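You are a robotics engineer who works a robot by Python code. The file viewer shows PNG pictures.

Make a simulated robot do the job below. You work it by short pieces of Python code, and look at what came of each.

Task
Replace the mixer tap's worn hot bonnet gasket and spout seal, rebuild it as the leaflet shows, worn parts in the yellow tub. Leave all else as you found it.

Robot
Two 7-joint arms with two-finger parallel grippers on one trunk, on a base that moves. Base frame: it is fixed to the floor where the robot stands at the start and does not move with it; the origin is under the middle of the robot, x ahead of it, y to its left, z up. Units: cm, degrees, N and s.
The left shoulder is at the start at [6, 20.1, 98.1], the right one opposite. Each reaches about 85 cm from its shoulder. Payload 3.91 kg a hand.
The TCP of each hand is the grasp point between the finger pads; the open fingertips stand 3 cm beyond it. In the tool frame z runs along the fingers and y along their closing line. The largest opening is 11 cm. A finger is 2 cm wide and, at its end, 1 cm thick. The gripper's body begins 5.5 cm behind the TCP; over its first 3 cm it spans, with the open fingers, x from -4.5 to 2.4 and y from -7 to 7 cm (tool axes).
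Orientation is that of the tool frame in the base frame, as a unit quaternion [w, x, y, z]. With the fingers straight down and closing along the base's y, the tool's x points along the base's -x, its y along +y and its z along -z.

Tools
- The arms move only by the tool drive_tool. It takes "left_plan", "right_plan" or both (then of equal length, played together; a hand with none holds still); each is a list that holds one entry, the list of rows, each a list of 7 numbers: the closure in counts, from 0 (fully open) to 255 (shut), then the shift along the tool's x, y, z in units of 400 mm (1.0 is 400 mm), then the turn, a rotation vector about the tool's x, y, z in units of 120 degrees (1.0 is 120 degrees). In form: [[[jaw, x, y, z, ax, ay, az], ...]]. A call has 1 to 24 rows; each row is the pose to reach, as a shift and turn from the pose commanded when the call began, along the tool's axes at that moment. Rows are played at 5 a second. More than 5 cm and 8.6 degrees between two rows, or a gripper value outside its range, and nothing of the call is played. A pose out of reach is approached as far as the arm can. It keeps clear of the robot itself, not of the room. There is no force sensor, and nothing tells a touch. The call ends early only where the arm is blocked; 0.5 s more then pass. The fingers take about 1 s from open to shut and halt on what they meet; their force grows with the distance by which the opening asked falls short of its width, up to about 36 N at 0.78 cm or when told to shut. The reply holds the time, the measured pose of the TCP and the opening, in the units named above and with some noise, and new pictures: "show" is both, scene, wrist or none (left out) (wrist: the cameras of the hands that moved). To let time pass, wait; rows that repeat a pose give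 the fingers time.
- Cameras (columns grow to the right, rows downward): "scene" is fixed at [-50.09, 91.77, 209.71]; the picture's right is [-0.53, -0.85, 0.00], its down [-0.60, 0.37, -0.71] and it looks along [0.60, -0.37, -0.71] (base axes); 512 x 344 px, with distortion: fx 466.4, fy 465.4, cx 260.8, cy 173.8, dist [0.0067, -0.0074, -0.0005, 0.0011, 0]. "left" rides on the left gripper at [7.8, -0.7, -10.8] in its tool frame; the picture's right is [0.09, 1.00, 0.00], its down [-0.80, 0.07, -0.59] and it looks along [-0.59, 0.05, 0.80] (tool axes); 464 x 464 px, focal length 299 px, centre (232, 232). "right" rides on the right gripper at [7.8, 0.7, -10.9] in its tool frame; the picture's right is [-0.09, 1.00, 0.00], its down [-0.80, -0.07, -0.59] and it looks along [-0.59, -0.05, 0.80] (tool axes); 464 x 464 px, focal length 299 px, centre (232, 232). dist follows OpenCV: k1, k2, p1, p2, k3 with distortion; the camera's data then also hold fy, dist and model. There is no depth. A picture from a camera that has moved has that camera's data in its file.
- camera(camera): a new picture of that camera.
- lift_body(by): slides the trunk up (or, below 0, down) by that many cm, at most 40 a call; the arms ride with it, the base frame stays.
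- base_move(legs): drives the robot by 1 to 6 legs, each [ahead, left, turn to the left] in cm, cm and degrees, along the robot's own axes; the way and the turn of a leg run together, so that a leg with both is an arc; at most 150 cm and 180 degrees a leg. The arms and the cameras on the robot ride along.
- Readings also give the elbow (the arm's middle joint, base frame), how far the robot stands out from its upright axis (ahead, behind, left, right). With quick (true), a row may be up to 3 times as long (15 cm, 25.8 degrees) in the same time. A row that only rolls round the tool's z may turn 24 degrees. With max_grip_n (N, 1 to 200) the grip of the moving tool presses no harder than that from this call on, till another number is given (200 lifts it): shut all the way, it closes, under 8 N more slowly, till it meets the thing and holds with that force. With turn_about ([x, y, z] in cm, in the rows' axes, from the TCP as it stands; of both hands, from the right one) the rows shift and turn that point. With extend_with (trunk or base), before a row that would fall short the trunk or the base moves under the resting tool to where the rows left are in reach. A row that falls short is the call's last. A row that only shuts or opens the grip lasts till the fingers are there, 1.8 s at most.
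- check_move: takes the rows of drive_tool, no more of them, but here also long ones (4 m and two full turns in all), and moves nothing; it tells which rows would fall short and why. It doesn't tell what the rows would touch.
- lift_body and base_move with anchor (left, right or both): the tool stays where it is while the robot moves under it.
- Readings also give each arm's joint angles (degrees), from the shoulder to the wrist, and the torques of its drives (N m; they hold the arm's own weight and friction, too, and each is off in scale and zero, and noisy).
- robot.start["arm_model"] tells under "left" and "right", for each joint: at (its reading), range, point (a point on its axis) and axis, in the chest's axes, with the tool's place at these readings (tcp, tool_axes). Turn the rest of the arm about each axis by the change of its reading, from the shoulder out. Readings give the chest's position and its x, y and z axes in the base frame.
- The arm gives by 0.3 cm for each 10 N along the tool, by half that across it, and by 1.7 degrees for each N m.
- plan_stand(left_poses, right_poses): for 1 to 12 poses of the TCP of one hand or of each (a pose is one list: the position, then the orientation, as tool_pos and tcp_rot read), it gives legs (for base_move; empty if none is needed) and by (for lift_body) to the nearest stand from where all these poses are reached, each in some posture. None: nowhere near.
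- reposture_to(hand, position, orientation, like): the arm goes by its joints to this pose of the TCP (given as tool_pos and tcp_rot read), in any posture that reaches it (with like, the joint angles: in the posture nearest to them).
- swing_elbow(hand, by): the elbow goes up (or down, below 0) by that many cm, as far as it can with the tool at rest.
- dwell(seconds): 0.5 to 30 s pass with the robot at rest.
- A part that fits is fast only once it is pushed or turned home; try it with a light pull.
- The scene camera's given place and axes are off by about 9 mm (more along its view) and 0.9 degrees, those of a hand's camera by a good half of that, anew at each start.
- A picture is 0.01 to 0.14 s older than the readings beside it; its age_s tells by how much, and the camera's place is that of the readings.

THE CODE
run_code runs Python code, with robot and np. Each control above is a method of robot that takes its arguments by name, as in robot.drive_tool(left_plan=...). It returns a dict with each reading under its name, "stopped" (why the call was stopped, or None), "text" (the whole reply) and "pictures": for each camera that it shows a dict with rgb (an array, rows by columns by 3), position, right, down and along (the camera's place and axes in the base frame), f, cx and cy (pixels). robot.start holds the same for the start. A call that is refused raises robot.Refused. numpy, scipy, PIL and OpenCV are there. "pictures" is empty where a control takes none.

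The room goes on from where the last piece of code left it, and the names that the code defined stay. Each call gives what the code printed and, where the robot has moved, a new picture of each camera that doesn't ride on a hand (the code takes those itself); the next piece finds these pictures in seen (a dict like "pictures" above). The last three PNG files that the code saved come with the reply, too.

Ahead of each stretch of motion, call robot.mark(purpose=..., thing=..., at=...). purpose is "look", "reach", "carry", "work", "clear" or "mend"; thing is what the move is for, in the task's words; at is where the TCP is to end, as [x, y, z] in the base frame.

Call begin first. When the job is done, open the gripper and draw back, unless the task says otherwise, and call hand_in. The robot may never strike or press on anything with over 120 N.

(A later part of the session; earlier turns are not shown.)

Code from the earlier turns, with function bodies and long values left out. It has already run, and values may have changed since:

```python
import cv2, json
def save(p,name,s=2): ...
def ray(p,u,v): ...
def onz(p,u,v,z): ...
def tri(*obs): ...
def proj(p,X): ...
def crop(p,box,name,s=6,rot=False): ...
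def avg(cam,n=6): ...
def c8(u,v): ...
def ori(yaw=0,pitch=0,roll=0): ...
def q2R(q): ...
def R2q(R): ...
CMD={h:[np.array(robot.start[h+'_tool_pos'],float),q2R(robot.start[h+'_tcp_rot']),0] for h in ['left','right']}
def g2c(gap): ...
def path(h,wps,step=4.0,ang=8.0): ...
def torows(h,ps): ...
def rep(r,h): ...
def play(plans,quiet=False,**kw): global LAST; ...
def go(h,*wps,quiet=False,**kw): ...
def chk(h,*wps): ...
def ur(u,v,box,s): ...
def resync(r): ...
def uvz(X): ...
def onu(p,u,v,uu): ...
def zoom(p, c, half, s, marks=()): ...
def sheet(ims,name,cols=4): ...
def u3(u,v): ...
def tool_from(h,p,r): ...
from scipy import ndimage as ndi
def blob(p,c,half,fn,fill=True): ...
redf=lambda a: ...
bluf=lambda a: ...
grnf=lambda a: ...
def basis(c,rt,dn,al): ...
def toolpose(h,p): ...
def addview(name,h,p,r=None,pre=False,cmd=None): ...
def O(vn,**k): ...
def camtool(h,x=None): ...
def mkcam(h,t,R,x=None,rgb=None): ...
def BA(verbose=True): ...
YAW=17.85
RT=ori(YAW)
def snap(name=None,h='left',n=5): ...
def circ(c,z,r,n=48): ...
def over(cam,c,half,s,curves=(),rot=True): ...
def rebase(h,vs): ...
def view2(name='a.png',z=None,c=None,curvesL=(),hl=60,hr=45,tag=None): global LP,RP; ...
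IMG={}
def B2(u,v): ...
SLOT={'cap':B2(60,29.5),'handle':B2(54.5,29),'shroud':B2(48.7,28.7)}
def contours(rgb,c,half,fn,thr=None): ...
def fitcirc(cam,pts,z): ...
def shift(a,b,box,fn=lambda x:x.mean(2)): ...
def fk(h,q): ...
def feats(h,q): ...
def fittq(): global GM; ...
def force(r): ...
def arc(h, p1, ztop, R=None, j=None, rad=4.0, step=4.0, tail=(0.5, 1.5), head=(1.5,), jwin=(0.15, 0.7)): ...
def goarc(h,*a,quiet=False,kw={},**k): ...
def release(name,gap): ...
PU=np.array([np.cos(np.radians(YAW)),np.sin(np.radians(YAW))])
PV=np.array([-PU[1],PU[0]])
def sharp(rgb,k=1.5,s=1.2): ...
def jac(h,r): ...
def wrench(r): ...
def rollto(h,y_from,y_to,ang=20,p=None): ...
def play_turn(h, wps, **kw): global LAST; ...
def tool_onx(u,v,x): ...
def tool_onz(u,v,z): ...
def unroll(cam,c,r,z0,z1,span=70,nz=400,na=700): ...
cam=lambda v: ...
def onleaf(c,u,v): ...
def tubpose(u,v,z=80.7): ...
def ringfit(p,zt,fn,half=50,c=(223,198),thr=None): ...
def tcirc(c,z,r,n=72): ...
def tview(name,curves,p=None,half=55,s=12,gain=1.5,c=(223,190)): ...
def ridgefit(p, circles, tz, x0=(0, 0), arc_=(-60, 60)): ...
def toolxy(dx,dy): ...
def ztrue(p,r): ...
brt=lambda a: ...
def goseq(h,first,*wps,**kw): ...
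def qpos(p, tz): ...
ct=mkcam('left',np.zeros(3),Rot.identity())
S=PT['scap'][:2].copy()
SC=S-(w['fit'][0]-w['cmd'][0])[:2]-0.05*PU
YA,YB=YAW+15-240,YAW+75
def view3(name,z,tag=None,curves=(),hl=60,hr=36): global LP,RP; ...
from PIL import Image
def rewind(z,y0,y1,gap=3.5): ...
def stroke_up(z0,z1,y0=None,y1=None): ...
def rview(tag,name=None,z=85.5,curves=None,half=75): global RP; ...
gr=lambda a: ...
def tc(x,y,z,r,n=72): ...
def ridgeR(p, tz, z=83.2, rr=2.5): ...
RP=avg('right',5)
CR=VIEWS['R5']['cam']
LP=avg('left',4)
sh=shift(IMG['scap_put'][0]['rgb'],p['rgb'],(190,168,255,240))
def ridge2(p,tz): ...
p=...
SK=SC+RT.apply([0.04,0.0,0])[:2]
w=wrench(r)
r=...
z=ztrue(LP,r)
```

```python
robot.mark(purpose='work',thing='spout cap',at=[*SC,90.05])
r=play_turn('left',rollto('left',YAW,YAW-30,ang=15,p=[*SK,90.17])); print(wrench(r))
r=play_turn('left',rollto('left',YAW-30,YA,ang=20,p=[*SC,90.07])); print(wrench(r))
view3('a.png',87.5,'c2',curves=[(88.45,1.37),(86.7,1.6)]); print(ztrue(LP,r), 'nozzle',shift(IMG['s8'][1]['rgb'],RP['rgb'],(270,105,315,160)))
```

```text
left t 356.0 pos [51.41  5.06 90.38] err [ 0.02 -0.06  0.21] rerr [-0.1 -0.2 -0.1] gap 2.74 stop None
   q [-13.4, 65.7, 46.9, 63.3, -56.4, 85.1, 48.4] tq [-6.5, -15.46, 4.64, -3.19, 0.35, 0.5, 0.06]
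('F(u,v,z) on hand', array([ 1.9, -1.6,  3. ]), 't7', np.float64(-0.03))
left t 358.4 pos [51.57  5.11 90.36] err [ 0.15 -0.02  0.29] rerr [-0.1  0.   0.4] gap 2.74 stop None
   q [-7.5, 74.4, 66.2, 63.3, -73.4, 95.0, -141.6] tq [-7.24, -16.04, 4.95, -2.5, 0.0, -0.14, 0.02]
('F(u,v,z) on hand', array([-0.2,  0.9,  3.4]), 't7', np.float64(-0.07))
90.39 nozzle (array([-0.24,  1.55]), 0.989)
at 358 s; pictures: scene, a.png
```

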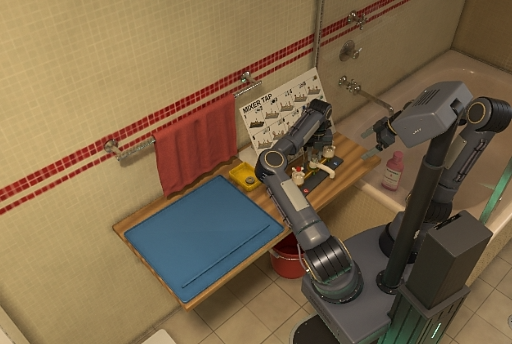

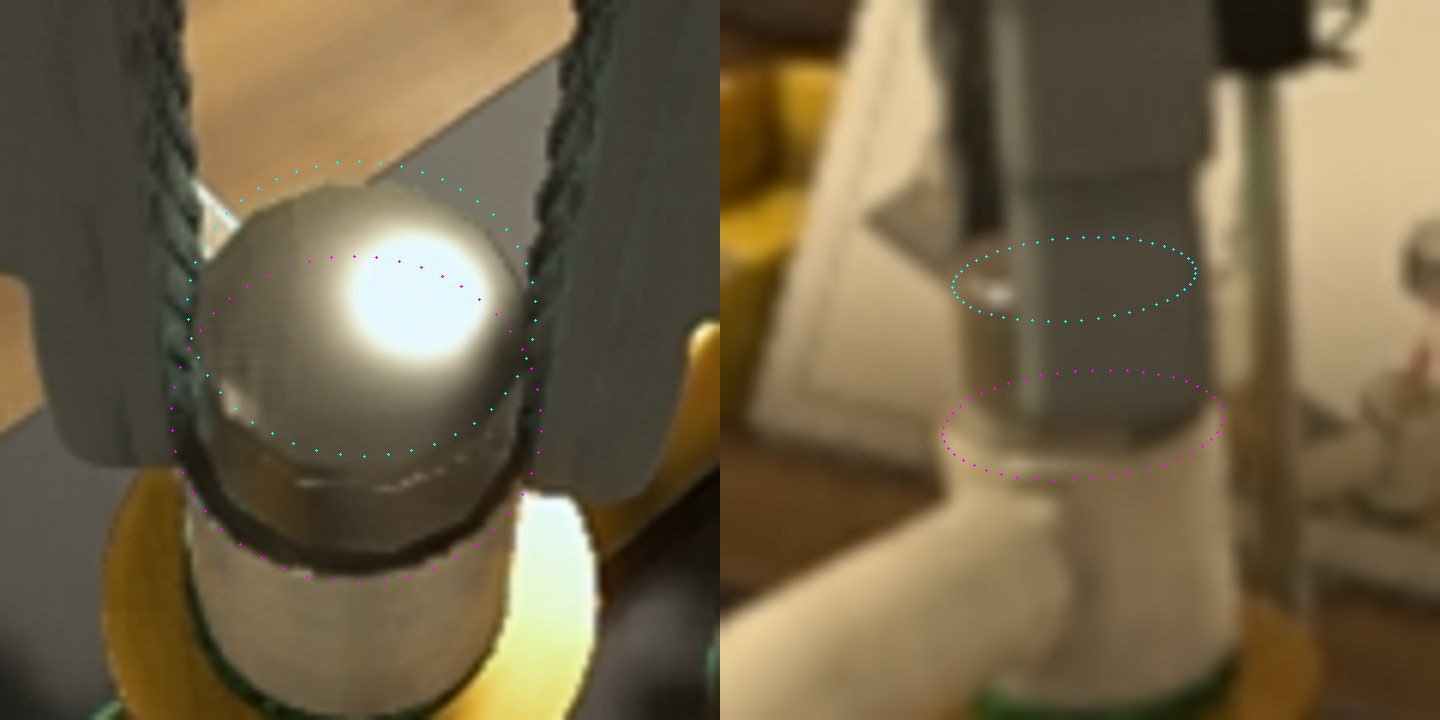

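```python
def stroke_dn(z0,z1,y0,y1,close=True,ang=20):
    n=int(np.ceil(abs(y1-y0)/ang-1e-6)); w=[dict(j=255,n=1,jnow=True)] if close else []
    for i in range(1,n+1):
        t=i/n; w.append(dict(p=[*SC,z0+(z1-z0)*t],R=ori(y0+(y1-y0)*t),n=1))
    return play_turn('left',w)
r=rewind(90.25,YA,YB); print(wrench(r))
view3('a.png',87.5,'c3',curves=[(88.45,1.37),(86.7,1.6)])
r=stroke_dn(90.18,90.03,YB,YA); print(wrench(r))
view3('b.png',87.5,'c4',curves=[(88.33,1.37),(86.7,1.6)]); print(ztrue(LP,r), 'nozzle',shift(IMG['s1'][1]['rgb'],RP['rgb'],(270,105,315,160)))
```

```text
left t 362.1 pos [51.58  5.16 90.36] err [0.16 0.03 0.11] rerr [-0.  -0.   0.2] gap 3.54 stop None
   q [-19.6, 61.3, 31.7, 63.5, -43.8, 79.1, 148.6] tq [-6.73, -17.61, 4.03, -5.55, 0.05, 0.06, 0.08]
('F(u,v,z) on hand', array([ 0. , -0.1, -0. ]), 't7', np.float64(-0.01))
left t 366.2 pos [51.52  5.07 90.17] err [ 0.1  -0.06  0.14] rerr [ 0.  0. -0.] gap 2.67 stop None
   q [-7.3, 74.8, 66.6, 63.5, -73.8, 95.1, -141.8] tq [-7.26, -17.35, 5.26, -2.52, 0.05, -0.19, 0.02]
('F(u,v,z) on hand', array([-0.2,  0.9,  1.8]), 't7', np.float64(-0.07))
90.22 nozzle (array([-1.22, -0.05]), 0.962)
at 366 s; pictures: scene, a.png, b.png
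```

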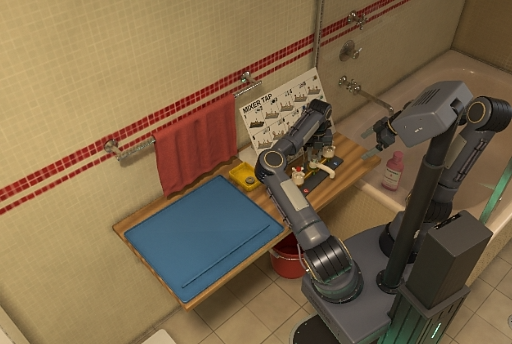

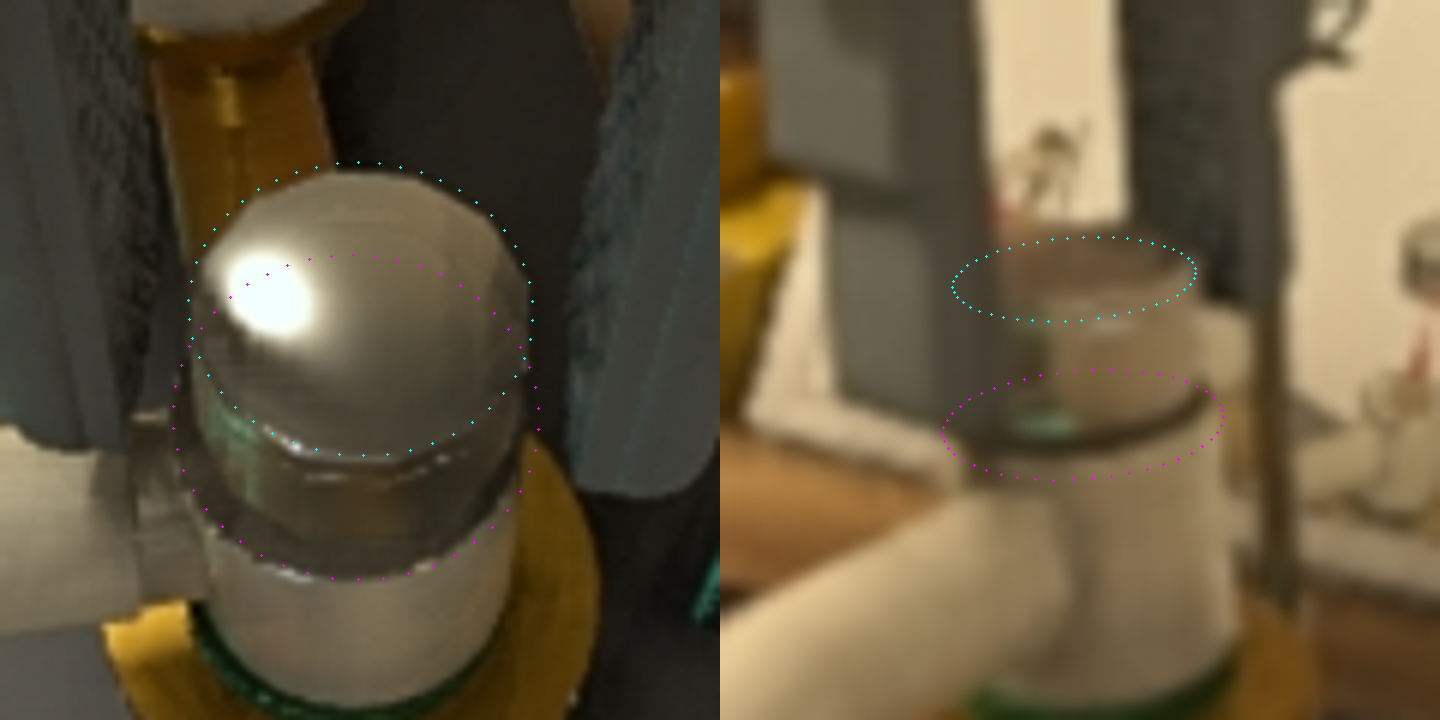

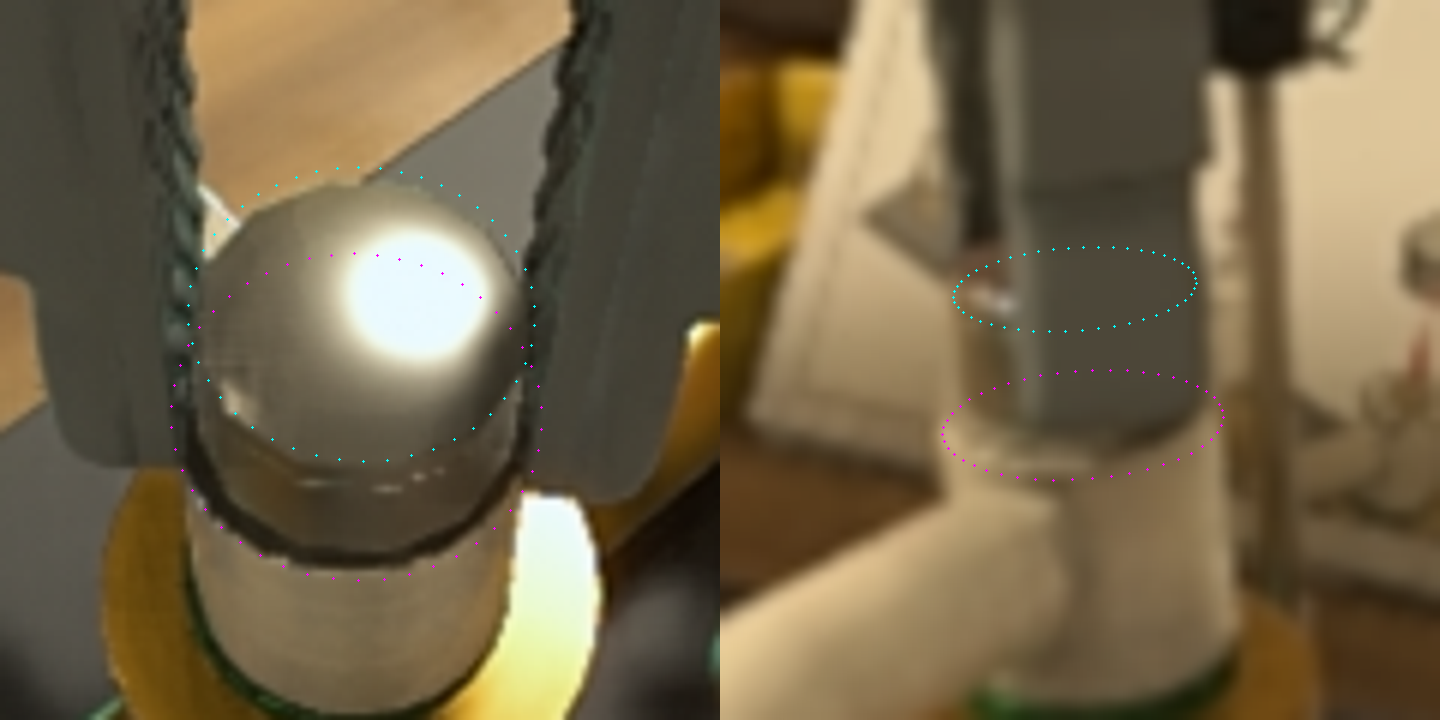

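```python
r=rewind(90.15,YA,YB); print(wrench(r))
view3('a.png',87.5,'c5',curves=[(88.33,1.37),(86.7,1.6)])
r=stroke_dn(90.1,90.02,YB,YB-160); w=wrench(r); print(w)
if w[3]>-0.2:
    r=stroke_dn(90.02,89.95,YB-160,YA,close=False); print(wrench(r))
view3('b.png',87.5,'c6',curves=[(88.22,1.37),(86.7,1.6)]); print(ztrue(LP,r), 'nozzle',shift(IMG['s1'][1]['rgb'],RP['rgb'],(270,105,315,160)))
sheet([over(dict(CR,rgb=IMG[t][1]['rgb']),proj(CR,[*S,87.3]),20,10,[circ(S,88.12,1.37),circ(S,86.7,1.6)]) for t in ['s1','c2','c4','c6','s3','s5','c3','c5']],'a.png',4)
```

```text
left t 369.8 pos [51.54  5.03 90.25] err [ 0.12 -0.1   0.1 ] rerr [-0.2  0.3  0.1] gap 3.47 stop None
   q [-19.3, 61.7, 32.3, 63.1, -44.0, 79.4, 148.5] tq [-7.1, -17.47, 3.99, -5.53, 0.09, 0.11, 0.08]
('F(u,v,z) on hand', array([ 0.3, -0.2, -0. ]), 't7', np.float64(-0.01))
left t 372.4 pos [51.54  4.94 90.19] err [ 0.12 -0.19  0.17] rerr [-0.2 -0.  -0.1] gap 2.66 stop None
   q [-10.6, 69.0, 54.3, 63.6, -63.0, 88.2, -4.5] tq [-5.68, -18.64, 5.35, -3.38, -0.11, 0.56, 0.03]
('F(u,v,z) on hand', array([-0.3, -2.6, -1. ]), 't7', np.float64(-0.06))
left t 374.2 pos [51.52  5.05 90.04] err [ 0.1  -0.08  0.09] rerr [-0.1  0.  -0.1] gap 2.66 stop None
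   q [-7.3, 74.5, 66.3, 63.5, -73.4, 95.0, -142.1] tq [-5.54, -17.97, 5.01, -2.94, -0.56, -0.02, 0.03]
('F(u,v,z) on hand', array([-2.7, -0.3,  1.5]), 't7', np.float64(-0.06))
90.07 nozzle (array([-0.67,  0.78]), 0.984)
at 374 s; pictures: scene, b.png, a.png
```

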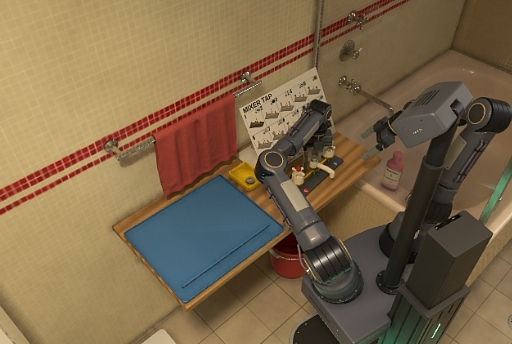

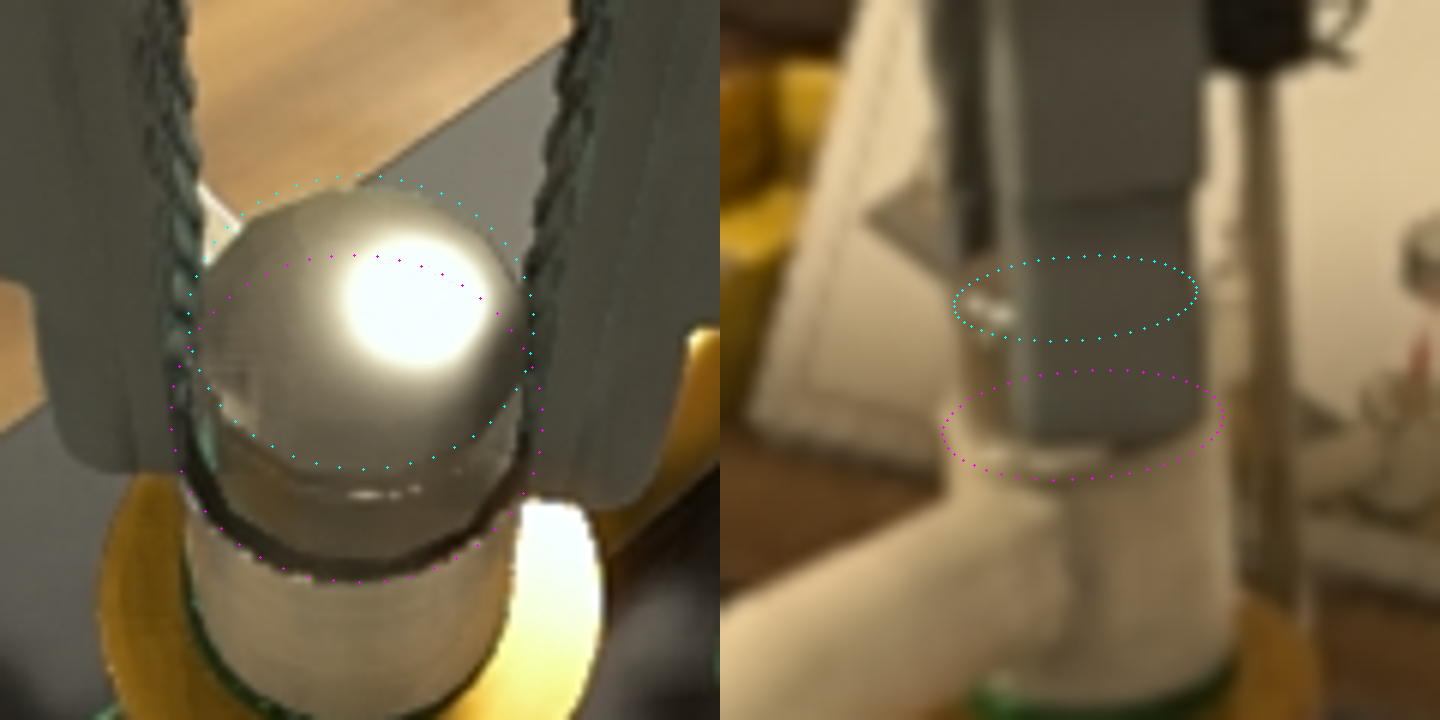

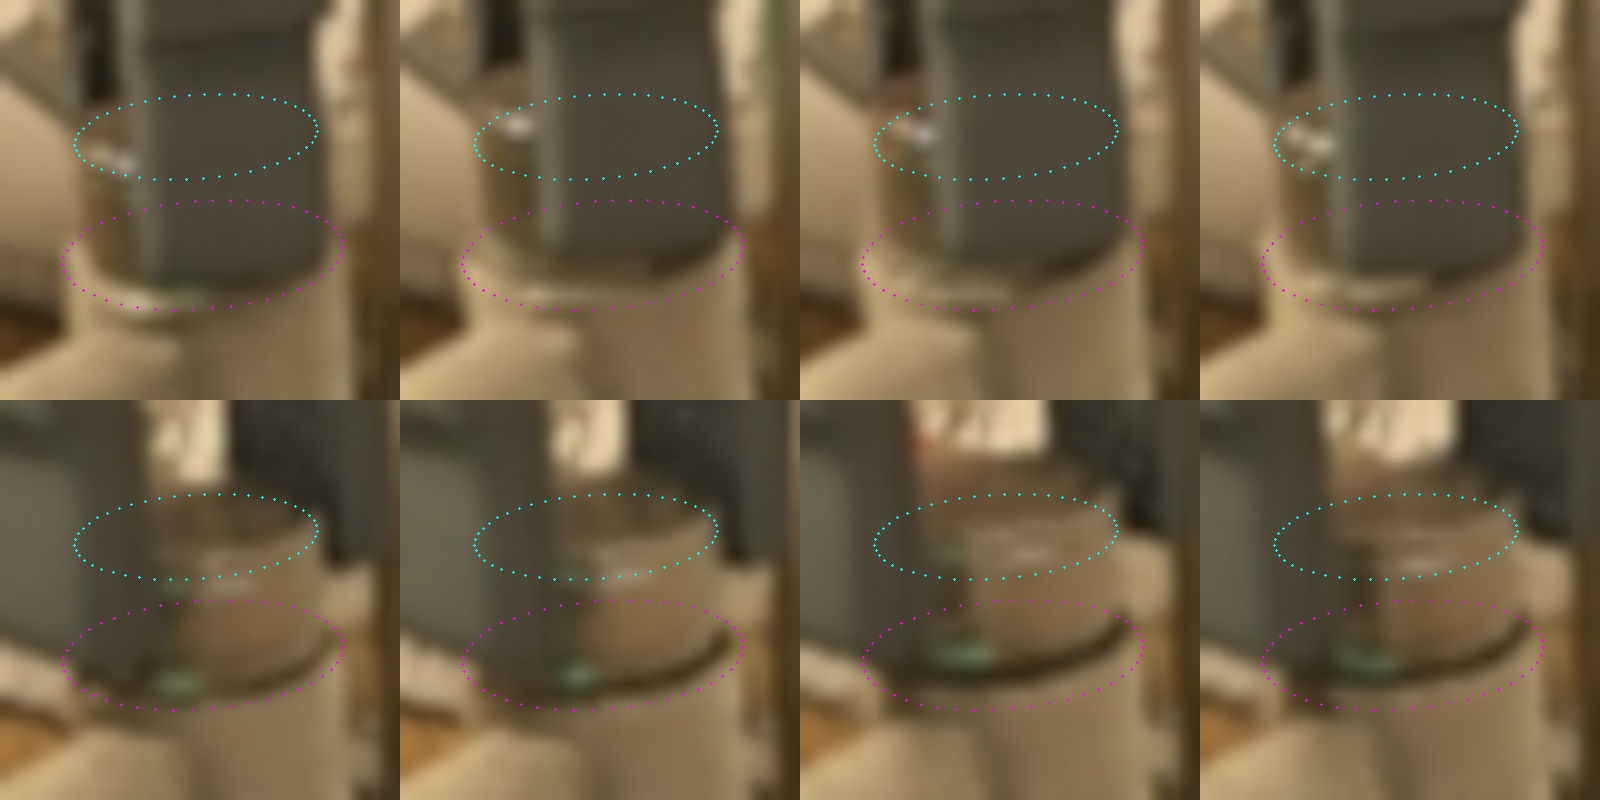

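```python
r=rewind(90.1,YA,YB); print(wrench(r))
y=YB-200
r=stroke_dn(90.05,89.98,YB,y); w=wrench(r); print(y,w)
while w[3]>-0.3 and y>YA+1:
    st=20 if y>YB-239 else 10
    y-=st
    r=go('left',dict(p=[*SC,89.97],R=ori(y),n=1),quiet=True); w=wrench(r)
    print(round(YB-y),w,r['left_finger_gap'],r['stopped'],(q2R(r['left_tcp_rot'])*CMD['left'][1].inv()).as_rotvec(degrees=True).round(1))
    if r['stopped']: break
view3('b.png',87.5,'c7',curves=[(88.12,1.37),(86.7,1.6)]); print(ztrue(LP,r), 'nozzle',shift(IMG['s1'][1]['rgb'],RP['rgb'],(270,105,315,160)))
```

```text
left t 378.0 pos [51.5   4.96 90.11] err [ 0.08 -0.17  0.01] rerr [-0.1 -0.1  0.4] gap 3.47 stop None
   q [-19.8, 61.3, 31.2, 63.6, -43.6, 78.7, 148.7] tq [-6.99, -17.52, 3.89, -5.56, 0.06, 0.09, 0.1]
('F(u,v,z) on hand', array([ 0.2, -0.2,  0. ]), 't7', np.float64(0.01))
left t 381.1 pos [51.52  4.95 90.06] err [ 0.1  -0.18  0.08] rerr [-0.2  0.  -0.1] gap 2.73 stop None
   q [-9.4, 70.8, 58.5, 63.5, -66.6, 90.6, -43.5] tq [-7.37, -16.69, 4.95, -3.3, 0.1, -0.05, 0.04]
-107.15 ('F(u,v,z) on hand', array([0.2, 0.5, 2.1]), 't7', np.float64(-0.05))
220 ('F(u,v,z) on hand', array([-0.1,  0.9,  2. ]), 't7', np.float64(0.04)) 2.73 None [-0.1  0.1  0.1]
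240 ('F(u,v,z) on hand', array([-0.8,  0.5,  1.9]), 't7', np.float64(-0.08)) 2.73 None [-0.   0.1  0. ]
250 ('F(u,v,z) on hand', array([-0.1,  0.3,  1.7]), 't7', np.float64(-0.1)) 2.73 None [0.  0.  0.1]
260 ('F(u,v,z) on hand', array([-0.1,  0.6,  1.3]), 't7', np.float64(-0.18)) 2.73 None [0.  0.  0.2]
270 ('F(u,v,z) on hand', array([-0.3,  1.6,  2.3]), 't7', np.float64(-0.29)) 2.74 None [-0.   0.1  0.4]
280 ('F(u,v,z) on hand', array([0.4, 1.2, 1.7]), 't7', np.float64(-0.24)) 2.69 None [-0.  -0.1  0.4]
290 ('F(u,v,z) on hand', array([ 0.2,  0.7, -1.1]), 't7', np.float64(-0.35)) 2.64 None [-0.1 -0.1  0.9]
90.07 nozzle (array([0.41, 2.04]), 0.995)
at 385 s; pictures: scene, b.png
```

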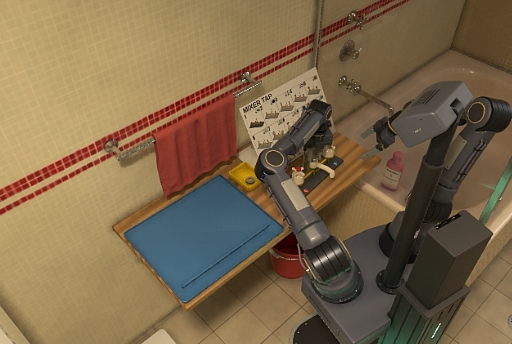

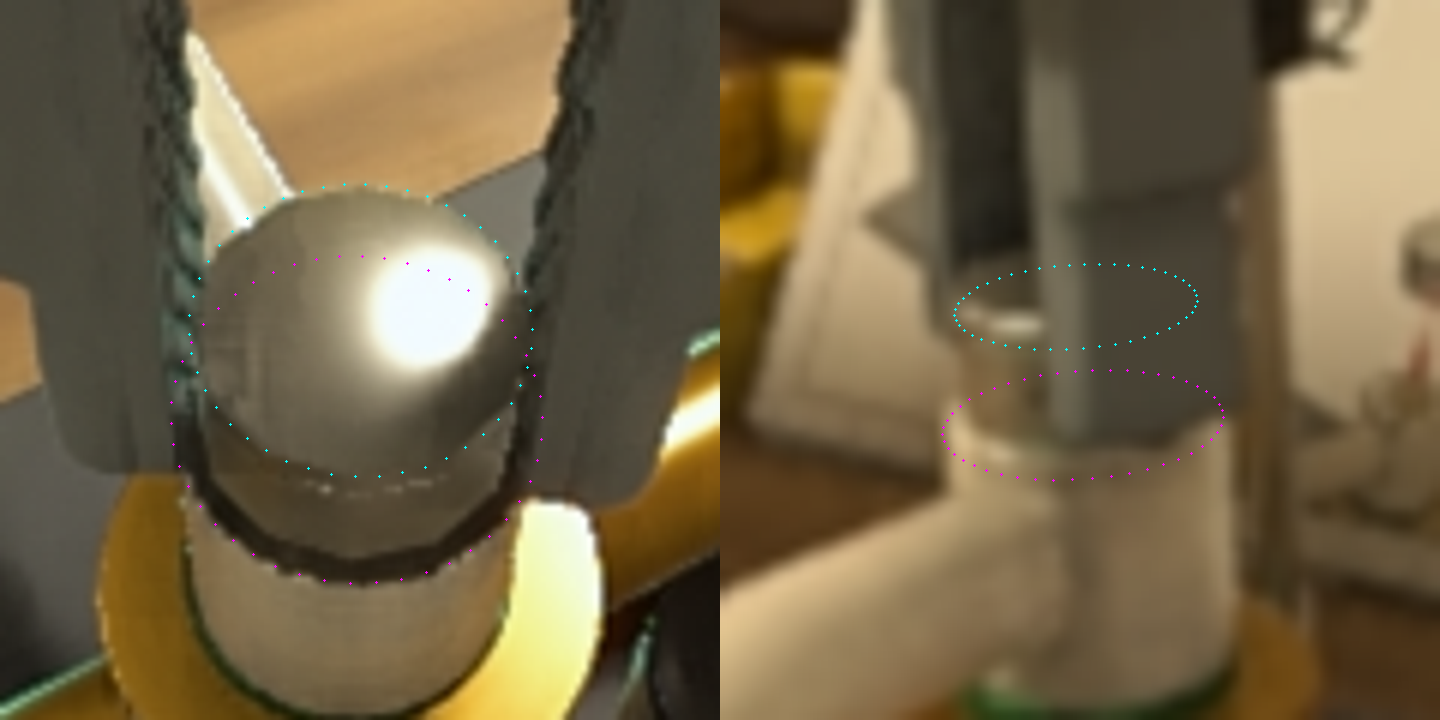

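```python
def poly(x,y,z,r,ph,n=12):
    a=np.radians(ph+np.arange(n)*360/n); return np.c_[x+r*np.cos(a),y+r*np.sin(a),np.full(n,z)]
def capview(tag,ph=15,s=9):
    p,_,cm,L=IMG[tag]; q=dict(ct,rgb=np.clip(255*(np.asarray(p['rgb'])/255.)**0.7,0,255).astype(np.uint8)); z=ztrue(p,L)
    return over(q,(223,203),36,s,[poly(0.0,0,z-86.75,1.37,ph),poly(0.0,0,z-88.05,1.37,ph)])
sheet([capview('s1'),capview('c6'),capview('c7')],'a.png',3)
A=IMG['s1'][1]['rgb']
for t in ['c6','c7']:
    print(t,'bg',shift(A,IMG[t][1]['rgb'],(150,70,200,110)),'flange',shift(A,IMG[t][1]['rgb'],(222,128,262,146)))
sheet([over(dict(CR,rgb=IMG[t][1]['rgb']),(260,155),60,7) for t in ['s1','c7']],'b.png',2)
```

```text
c6 bg (array([0.52, 2.37]), 0.994) flange (array([0.05, 1.67]), 0.982)
c7 bg (array([0.57, 2.11]), 0.996) flange (array([0.06, 1.55]), 0.981)
at 385 s; pictures: a.png, b.png
```

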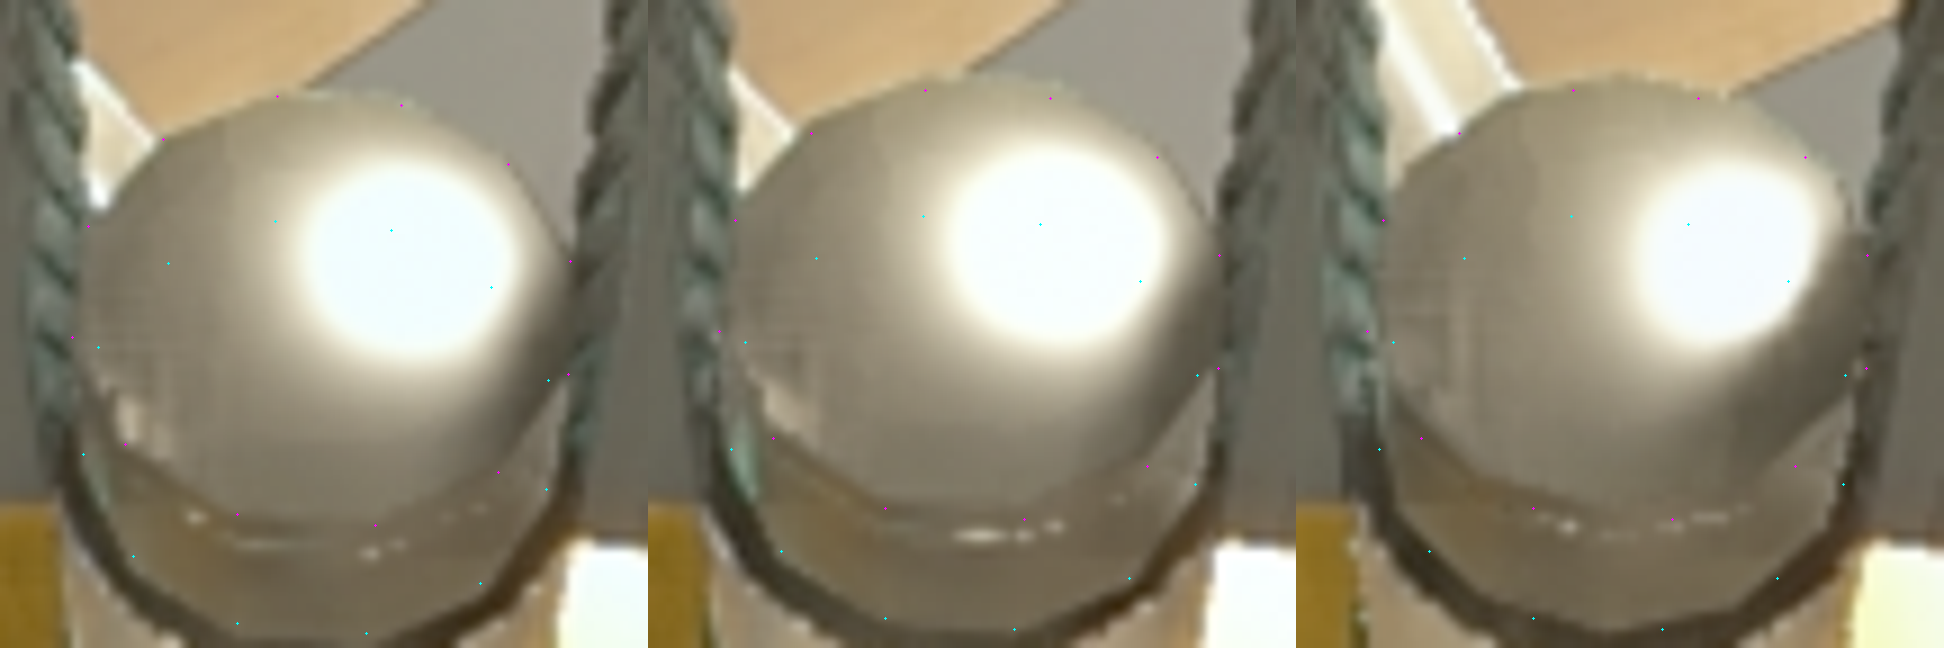

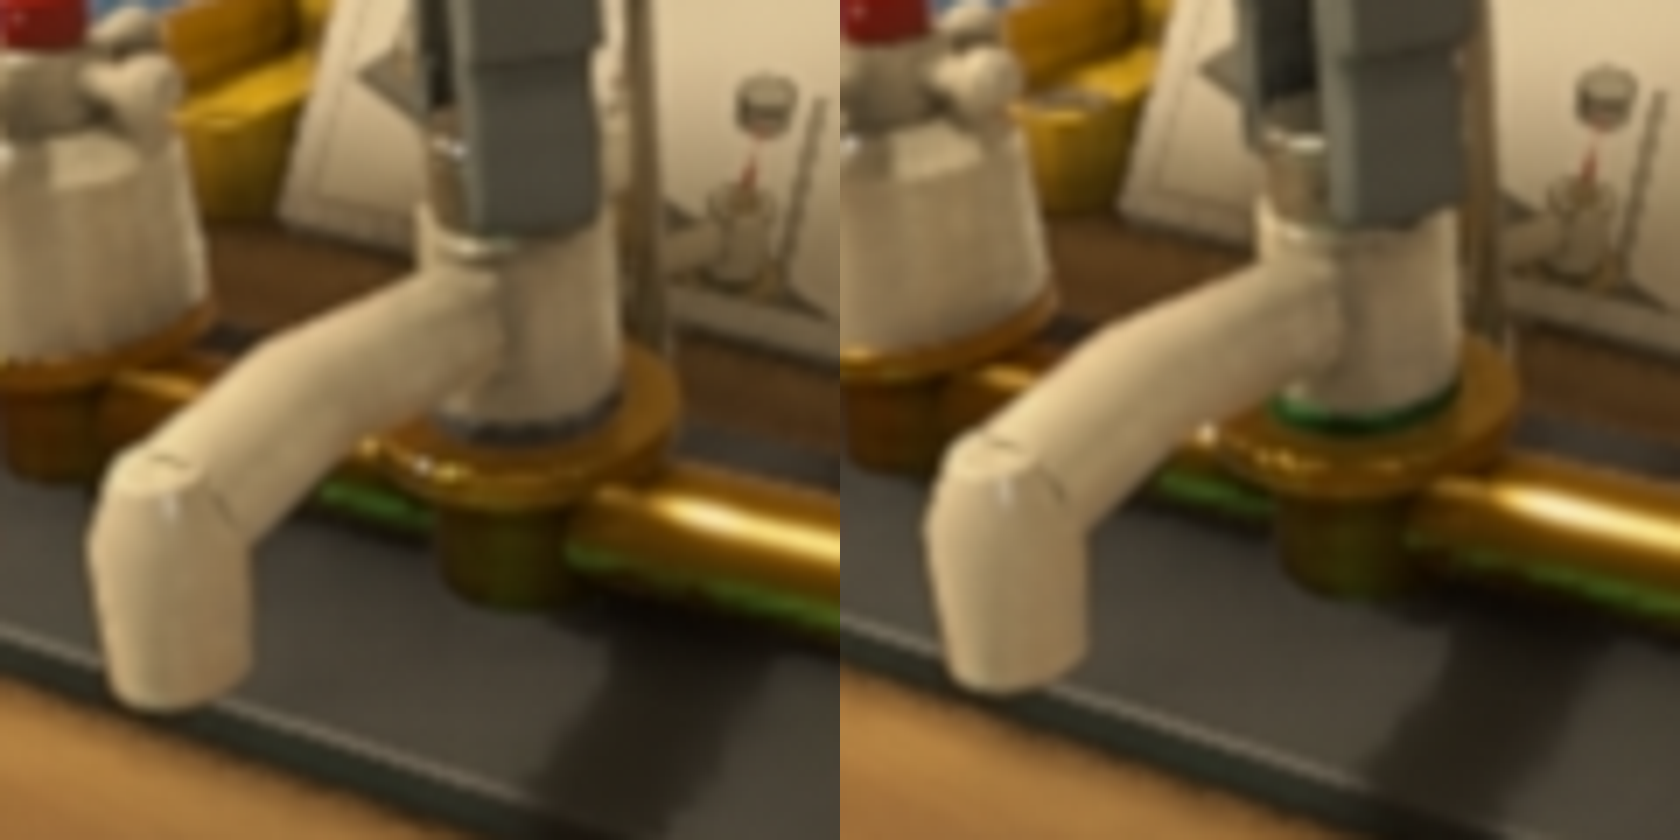

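```python
y=YA
r=go('left',dict(p=[*SC,89.97],R=ori(y),n=2),quiet=True); w=wrench(r)
print(w,r['left_finger_gap'],r['stopped'],(q2R(r['left_tcp_rot'])*CMD['left'][1].inv()).as_rotvec(degrees=True).round(1))
view3('b.png',87.5,'c8',curves=[(88.12,1.37),(86.7,1.6)]); print('nozzle',shift(IMG['c7'][1]['rgb'],RP['rgb'],(270,105,315,160)))
sheet([capview('s1'),capview('c7'),capview('c8')],'a.png',3)
```

```text
('F(u,v,z) on hand', array([ 0.2,  0.4, -1.2]), 't7', np.float64(-0.27)) 2.64 None [-0.1  0.1  0.3]
nozzle (array([0., 0.]), 0.999)
at 386 s; pictures: scene, b.png, a.png
```

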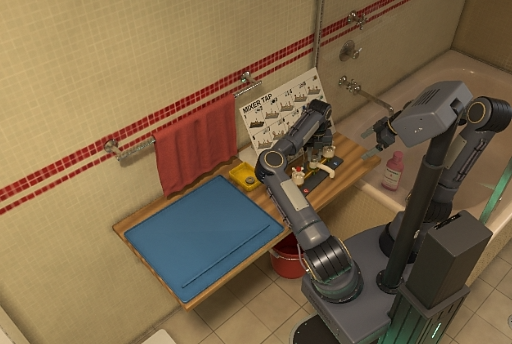

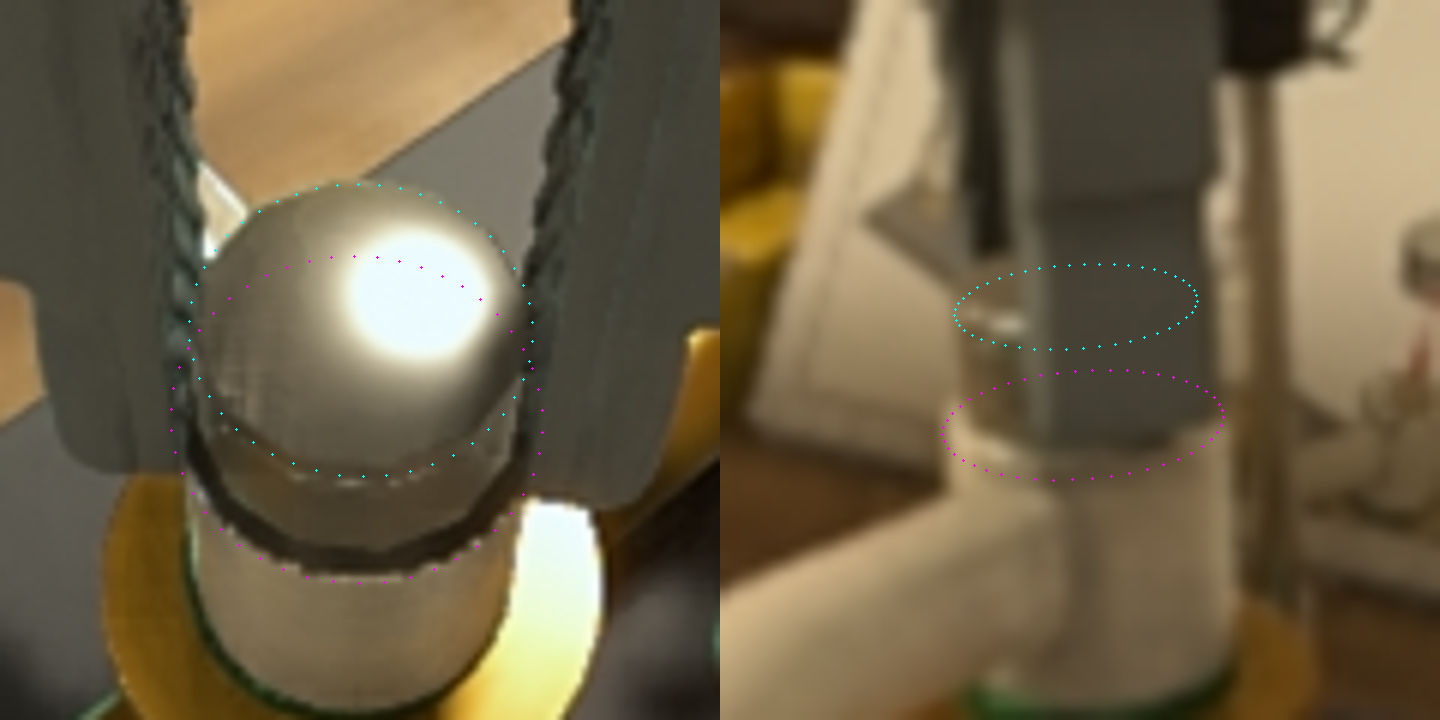

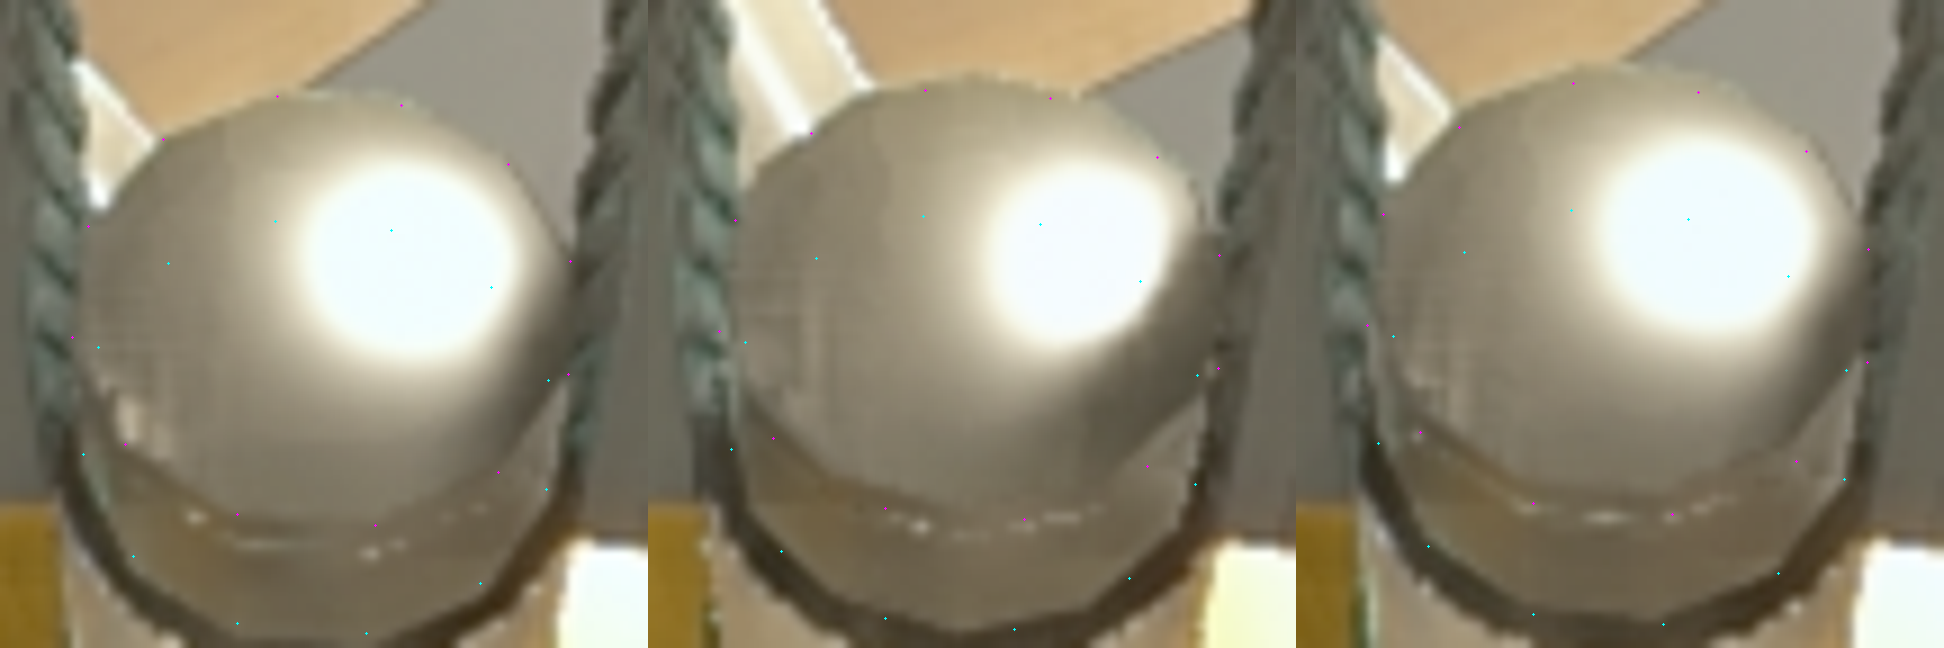

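```python
END=np.r_[SC-9*PU+9*PV,101.0]
robot.mark(purpose='clear',thing='spout cap',at=list(END))
r=go('left',dict(p=[*SC,90.05],j=g2c(3.5),n=1,jnow=True),dict(n=1),dict(p=[*SC,91.5],n=1),dict(p=[*SC,95.0],n=1),dict(p=np.r_[SC-1.2*PU+1.2*PV,98.3],j=g2c(6),n=1),dict(p=np.r_[SC-7.8*PU+7.8*PV,100.7],j=0,n=3),dict(p=END,n=1))
RP=avg('right',6); LP=avg('left',4); sc=avg('scene',5)
Image.fromarray(np.asarray(RP['rgb']).astype(np.uint8)).crop((90,50,464,300)).rotate(180).resize((1496,1000),Image.BICUBIC).save('a.png')
Image.fromarray(np.asarray(LP['rgb']).astype(np.uint8)).resize((928,928),Image.BICUBIC).save('b.png')
s0=robot.start['pictures']['scene']['rgb']
Image.fromarray(np.hstack([np.asarray(s0)[40:320,100:430],np.asarray(sc['rgb']).astype(np.uint8)[40:320,100:430]])).resize((1980,840),Image.BICUBIC).save('c.png')
```

```text
left t 388.6 pos [ 40.17  11.   101.14] err [0.07 0.06 0.14] rerr [-0.1  0.1  0.2] gap 10.99 stop None
   q [0.3, 54.2, 74.6, 86.5, -56.9, 99.2, -129.2] tq [-6.2, -13.68, 5.39, -4.53, 0.07, 0.09, 0.05]
at 389 s; pictures: scene, a.png, b.png, c.png
```

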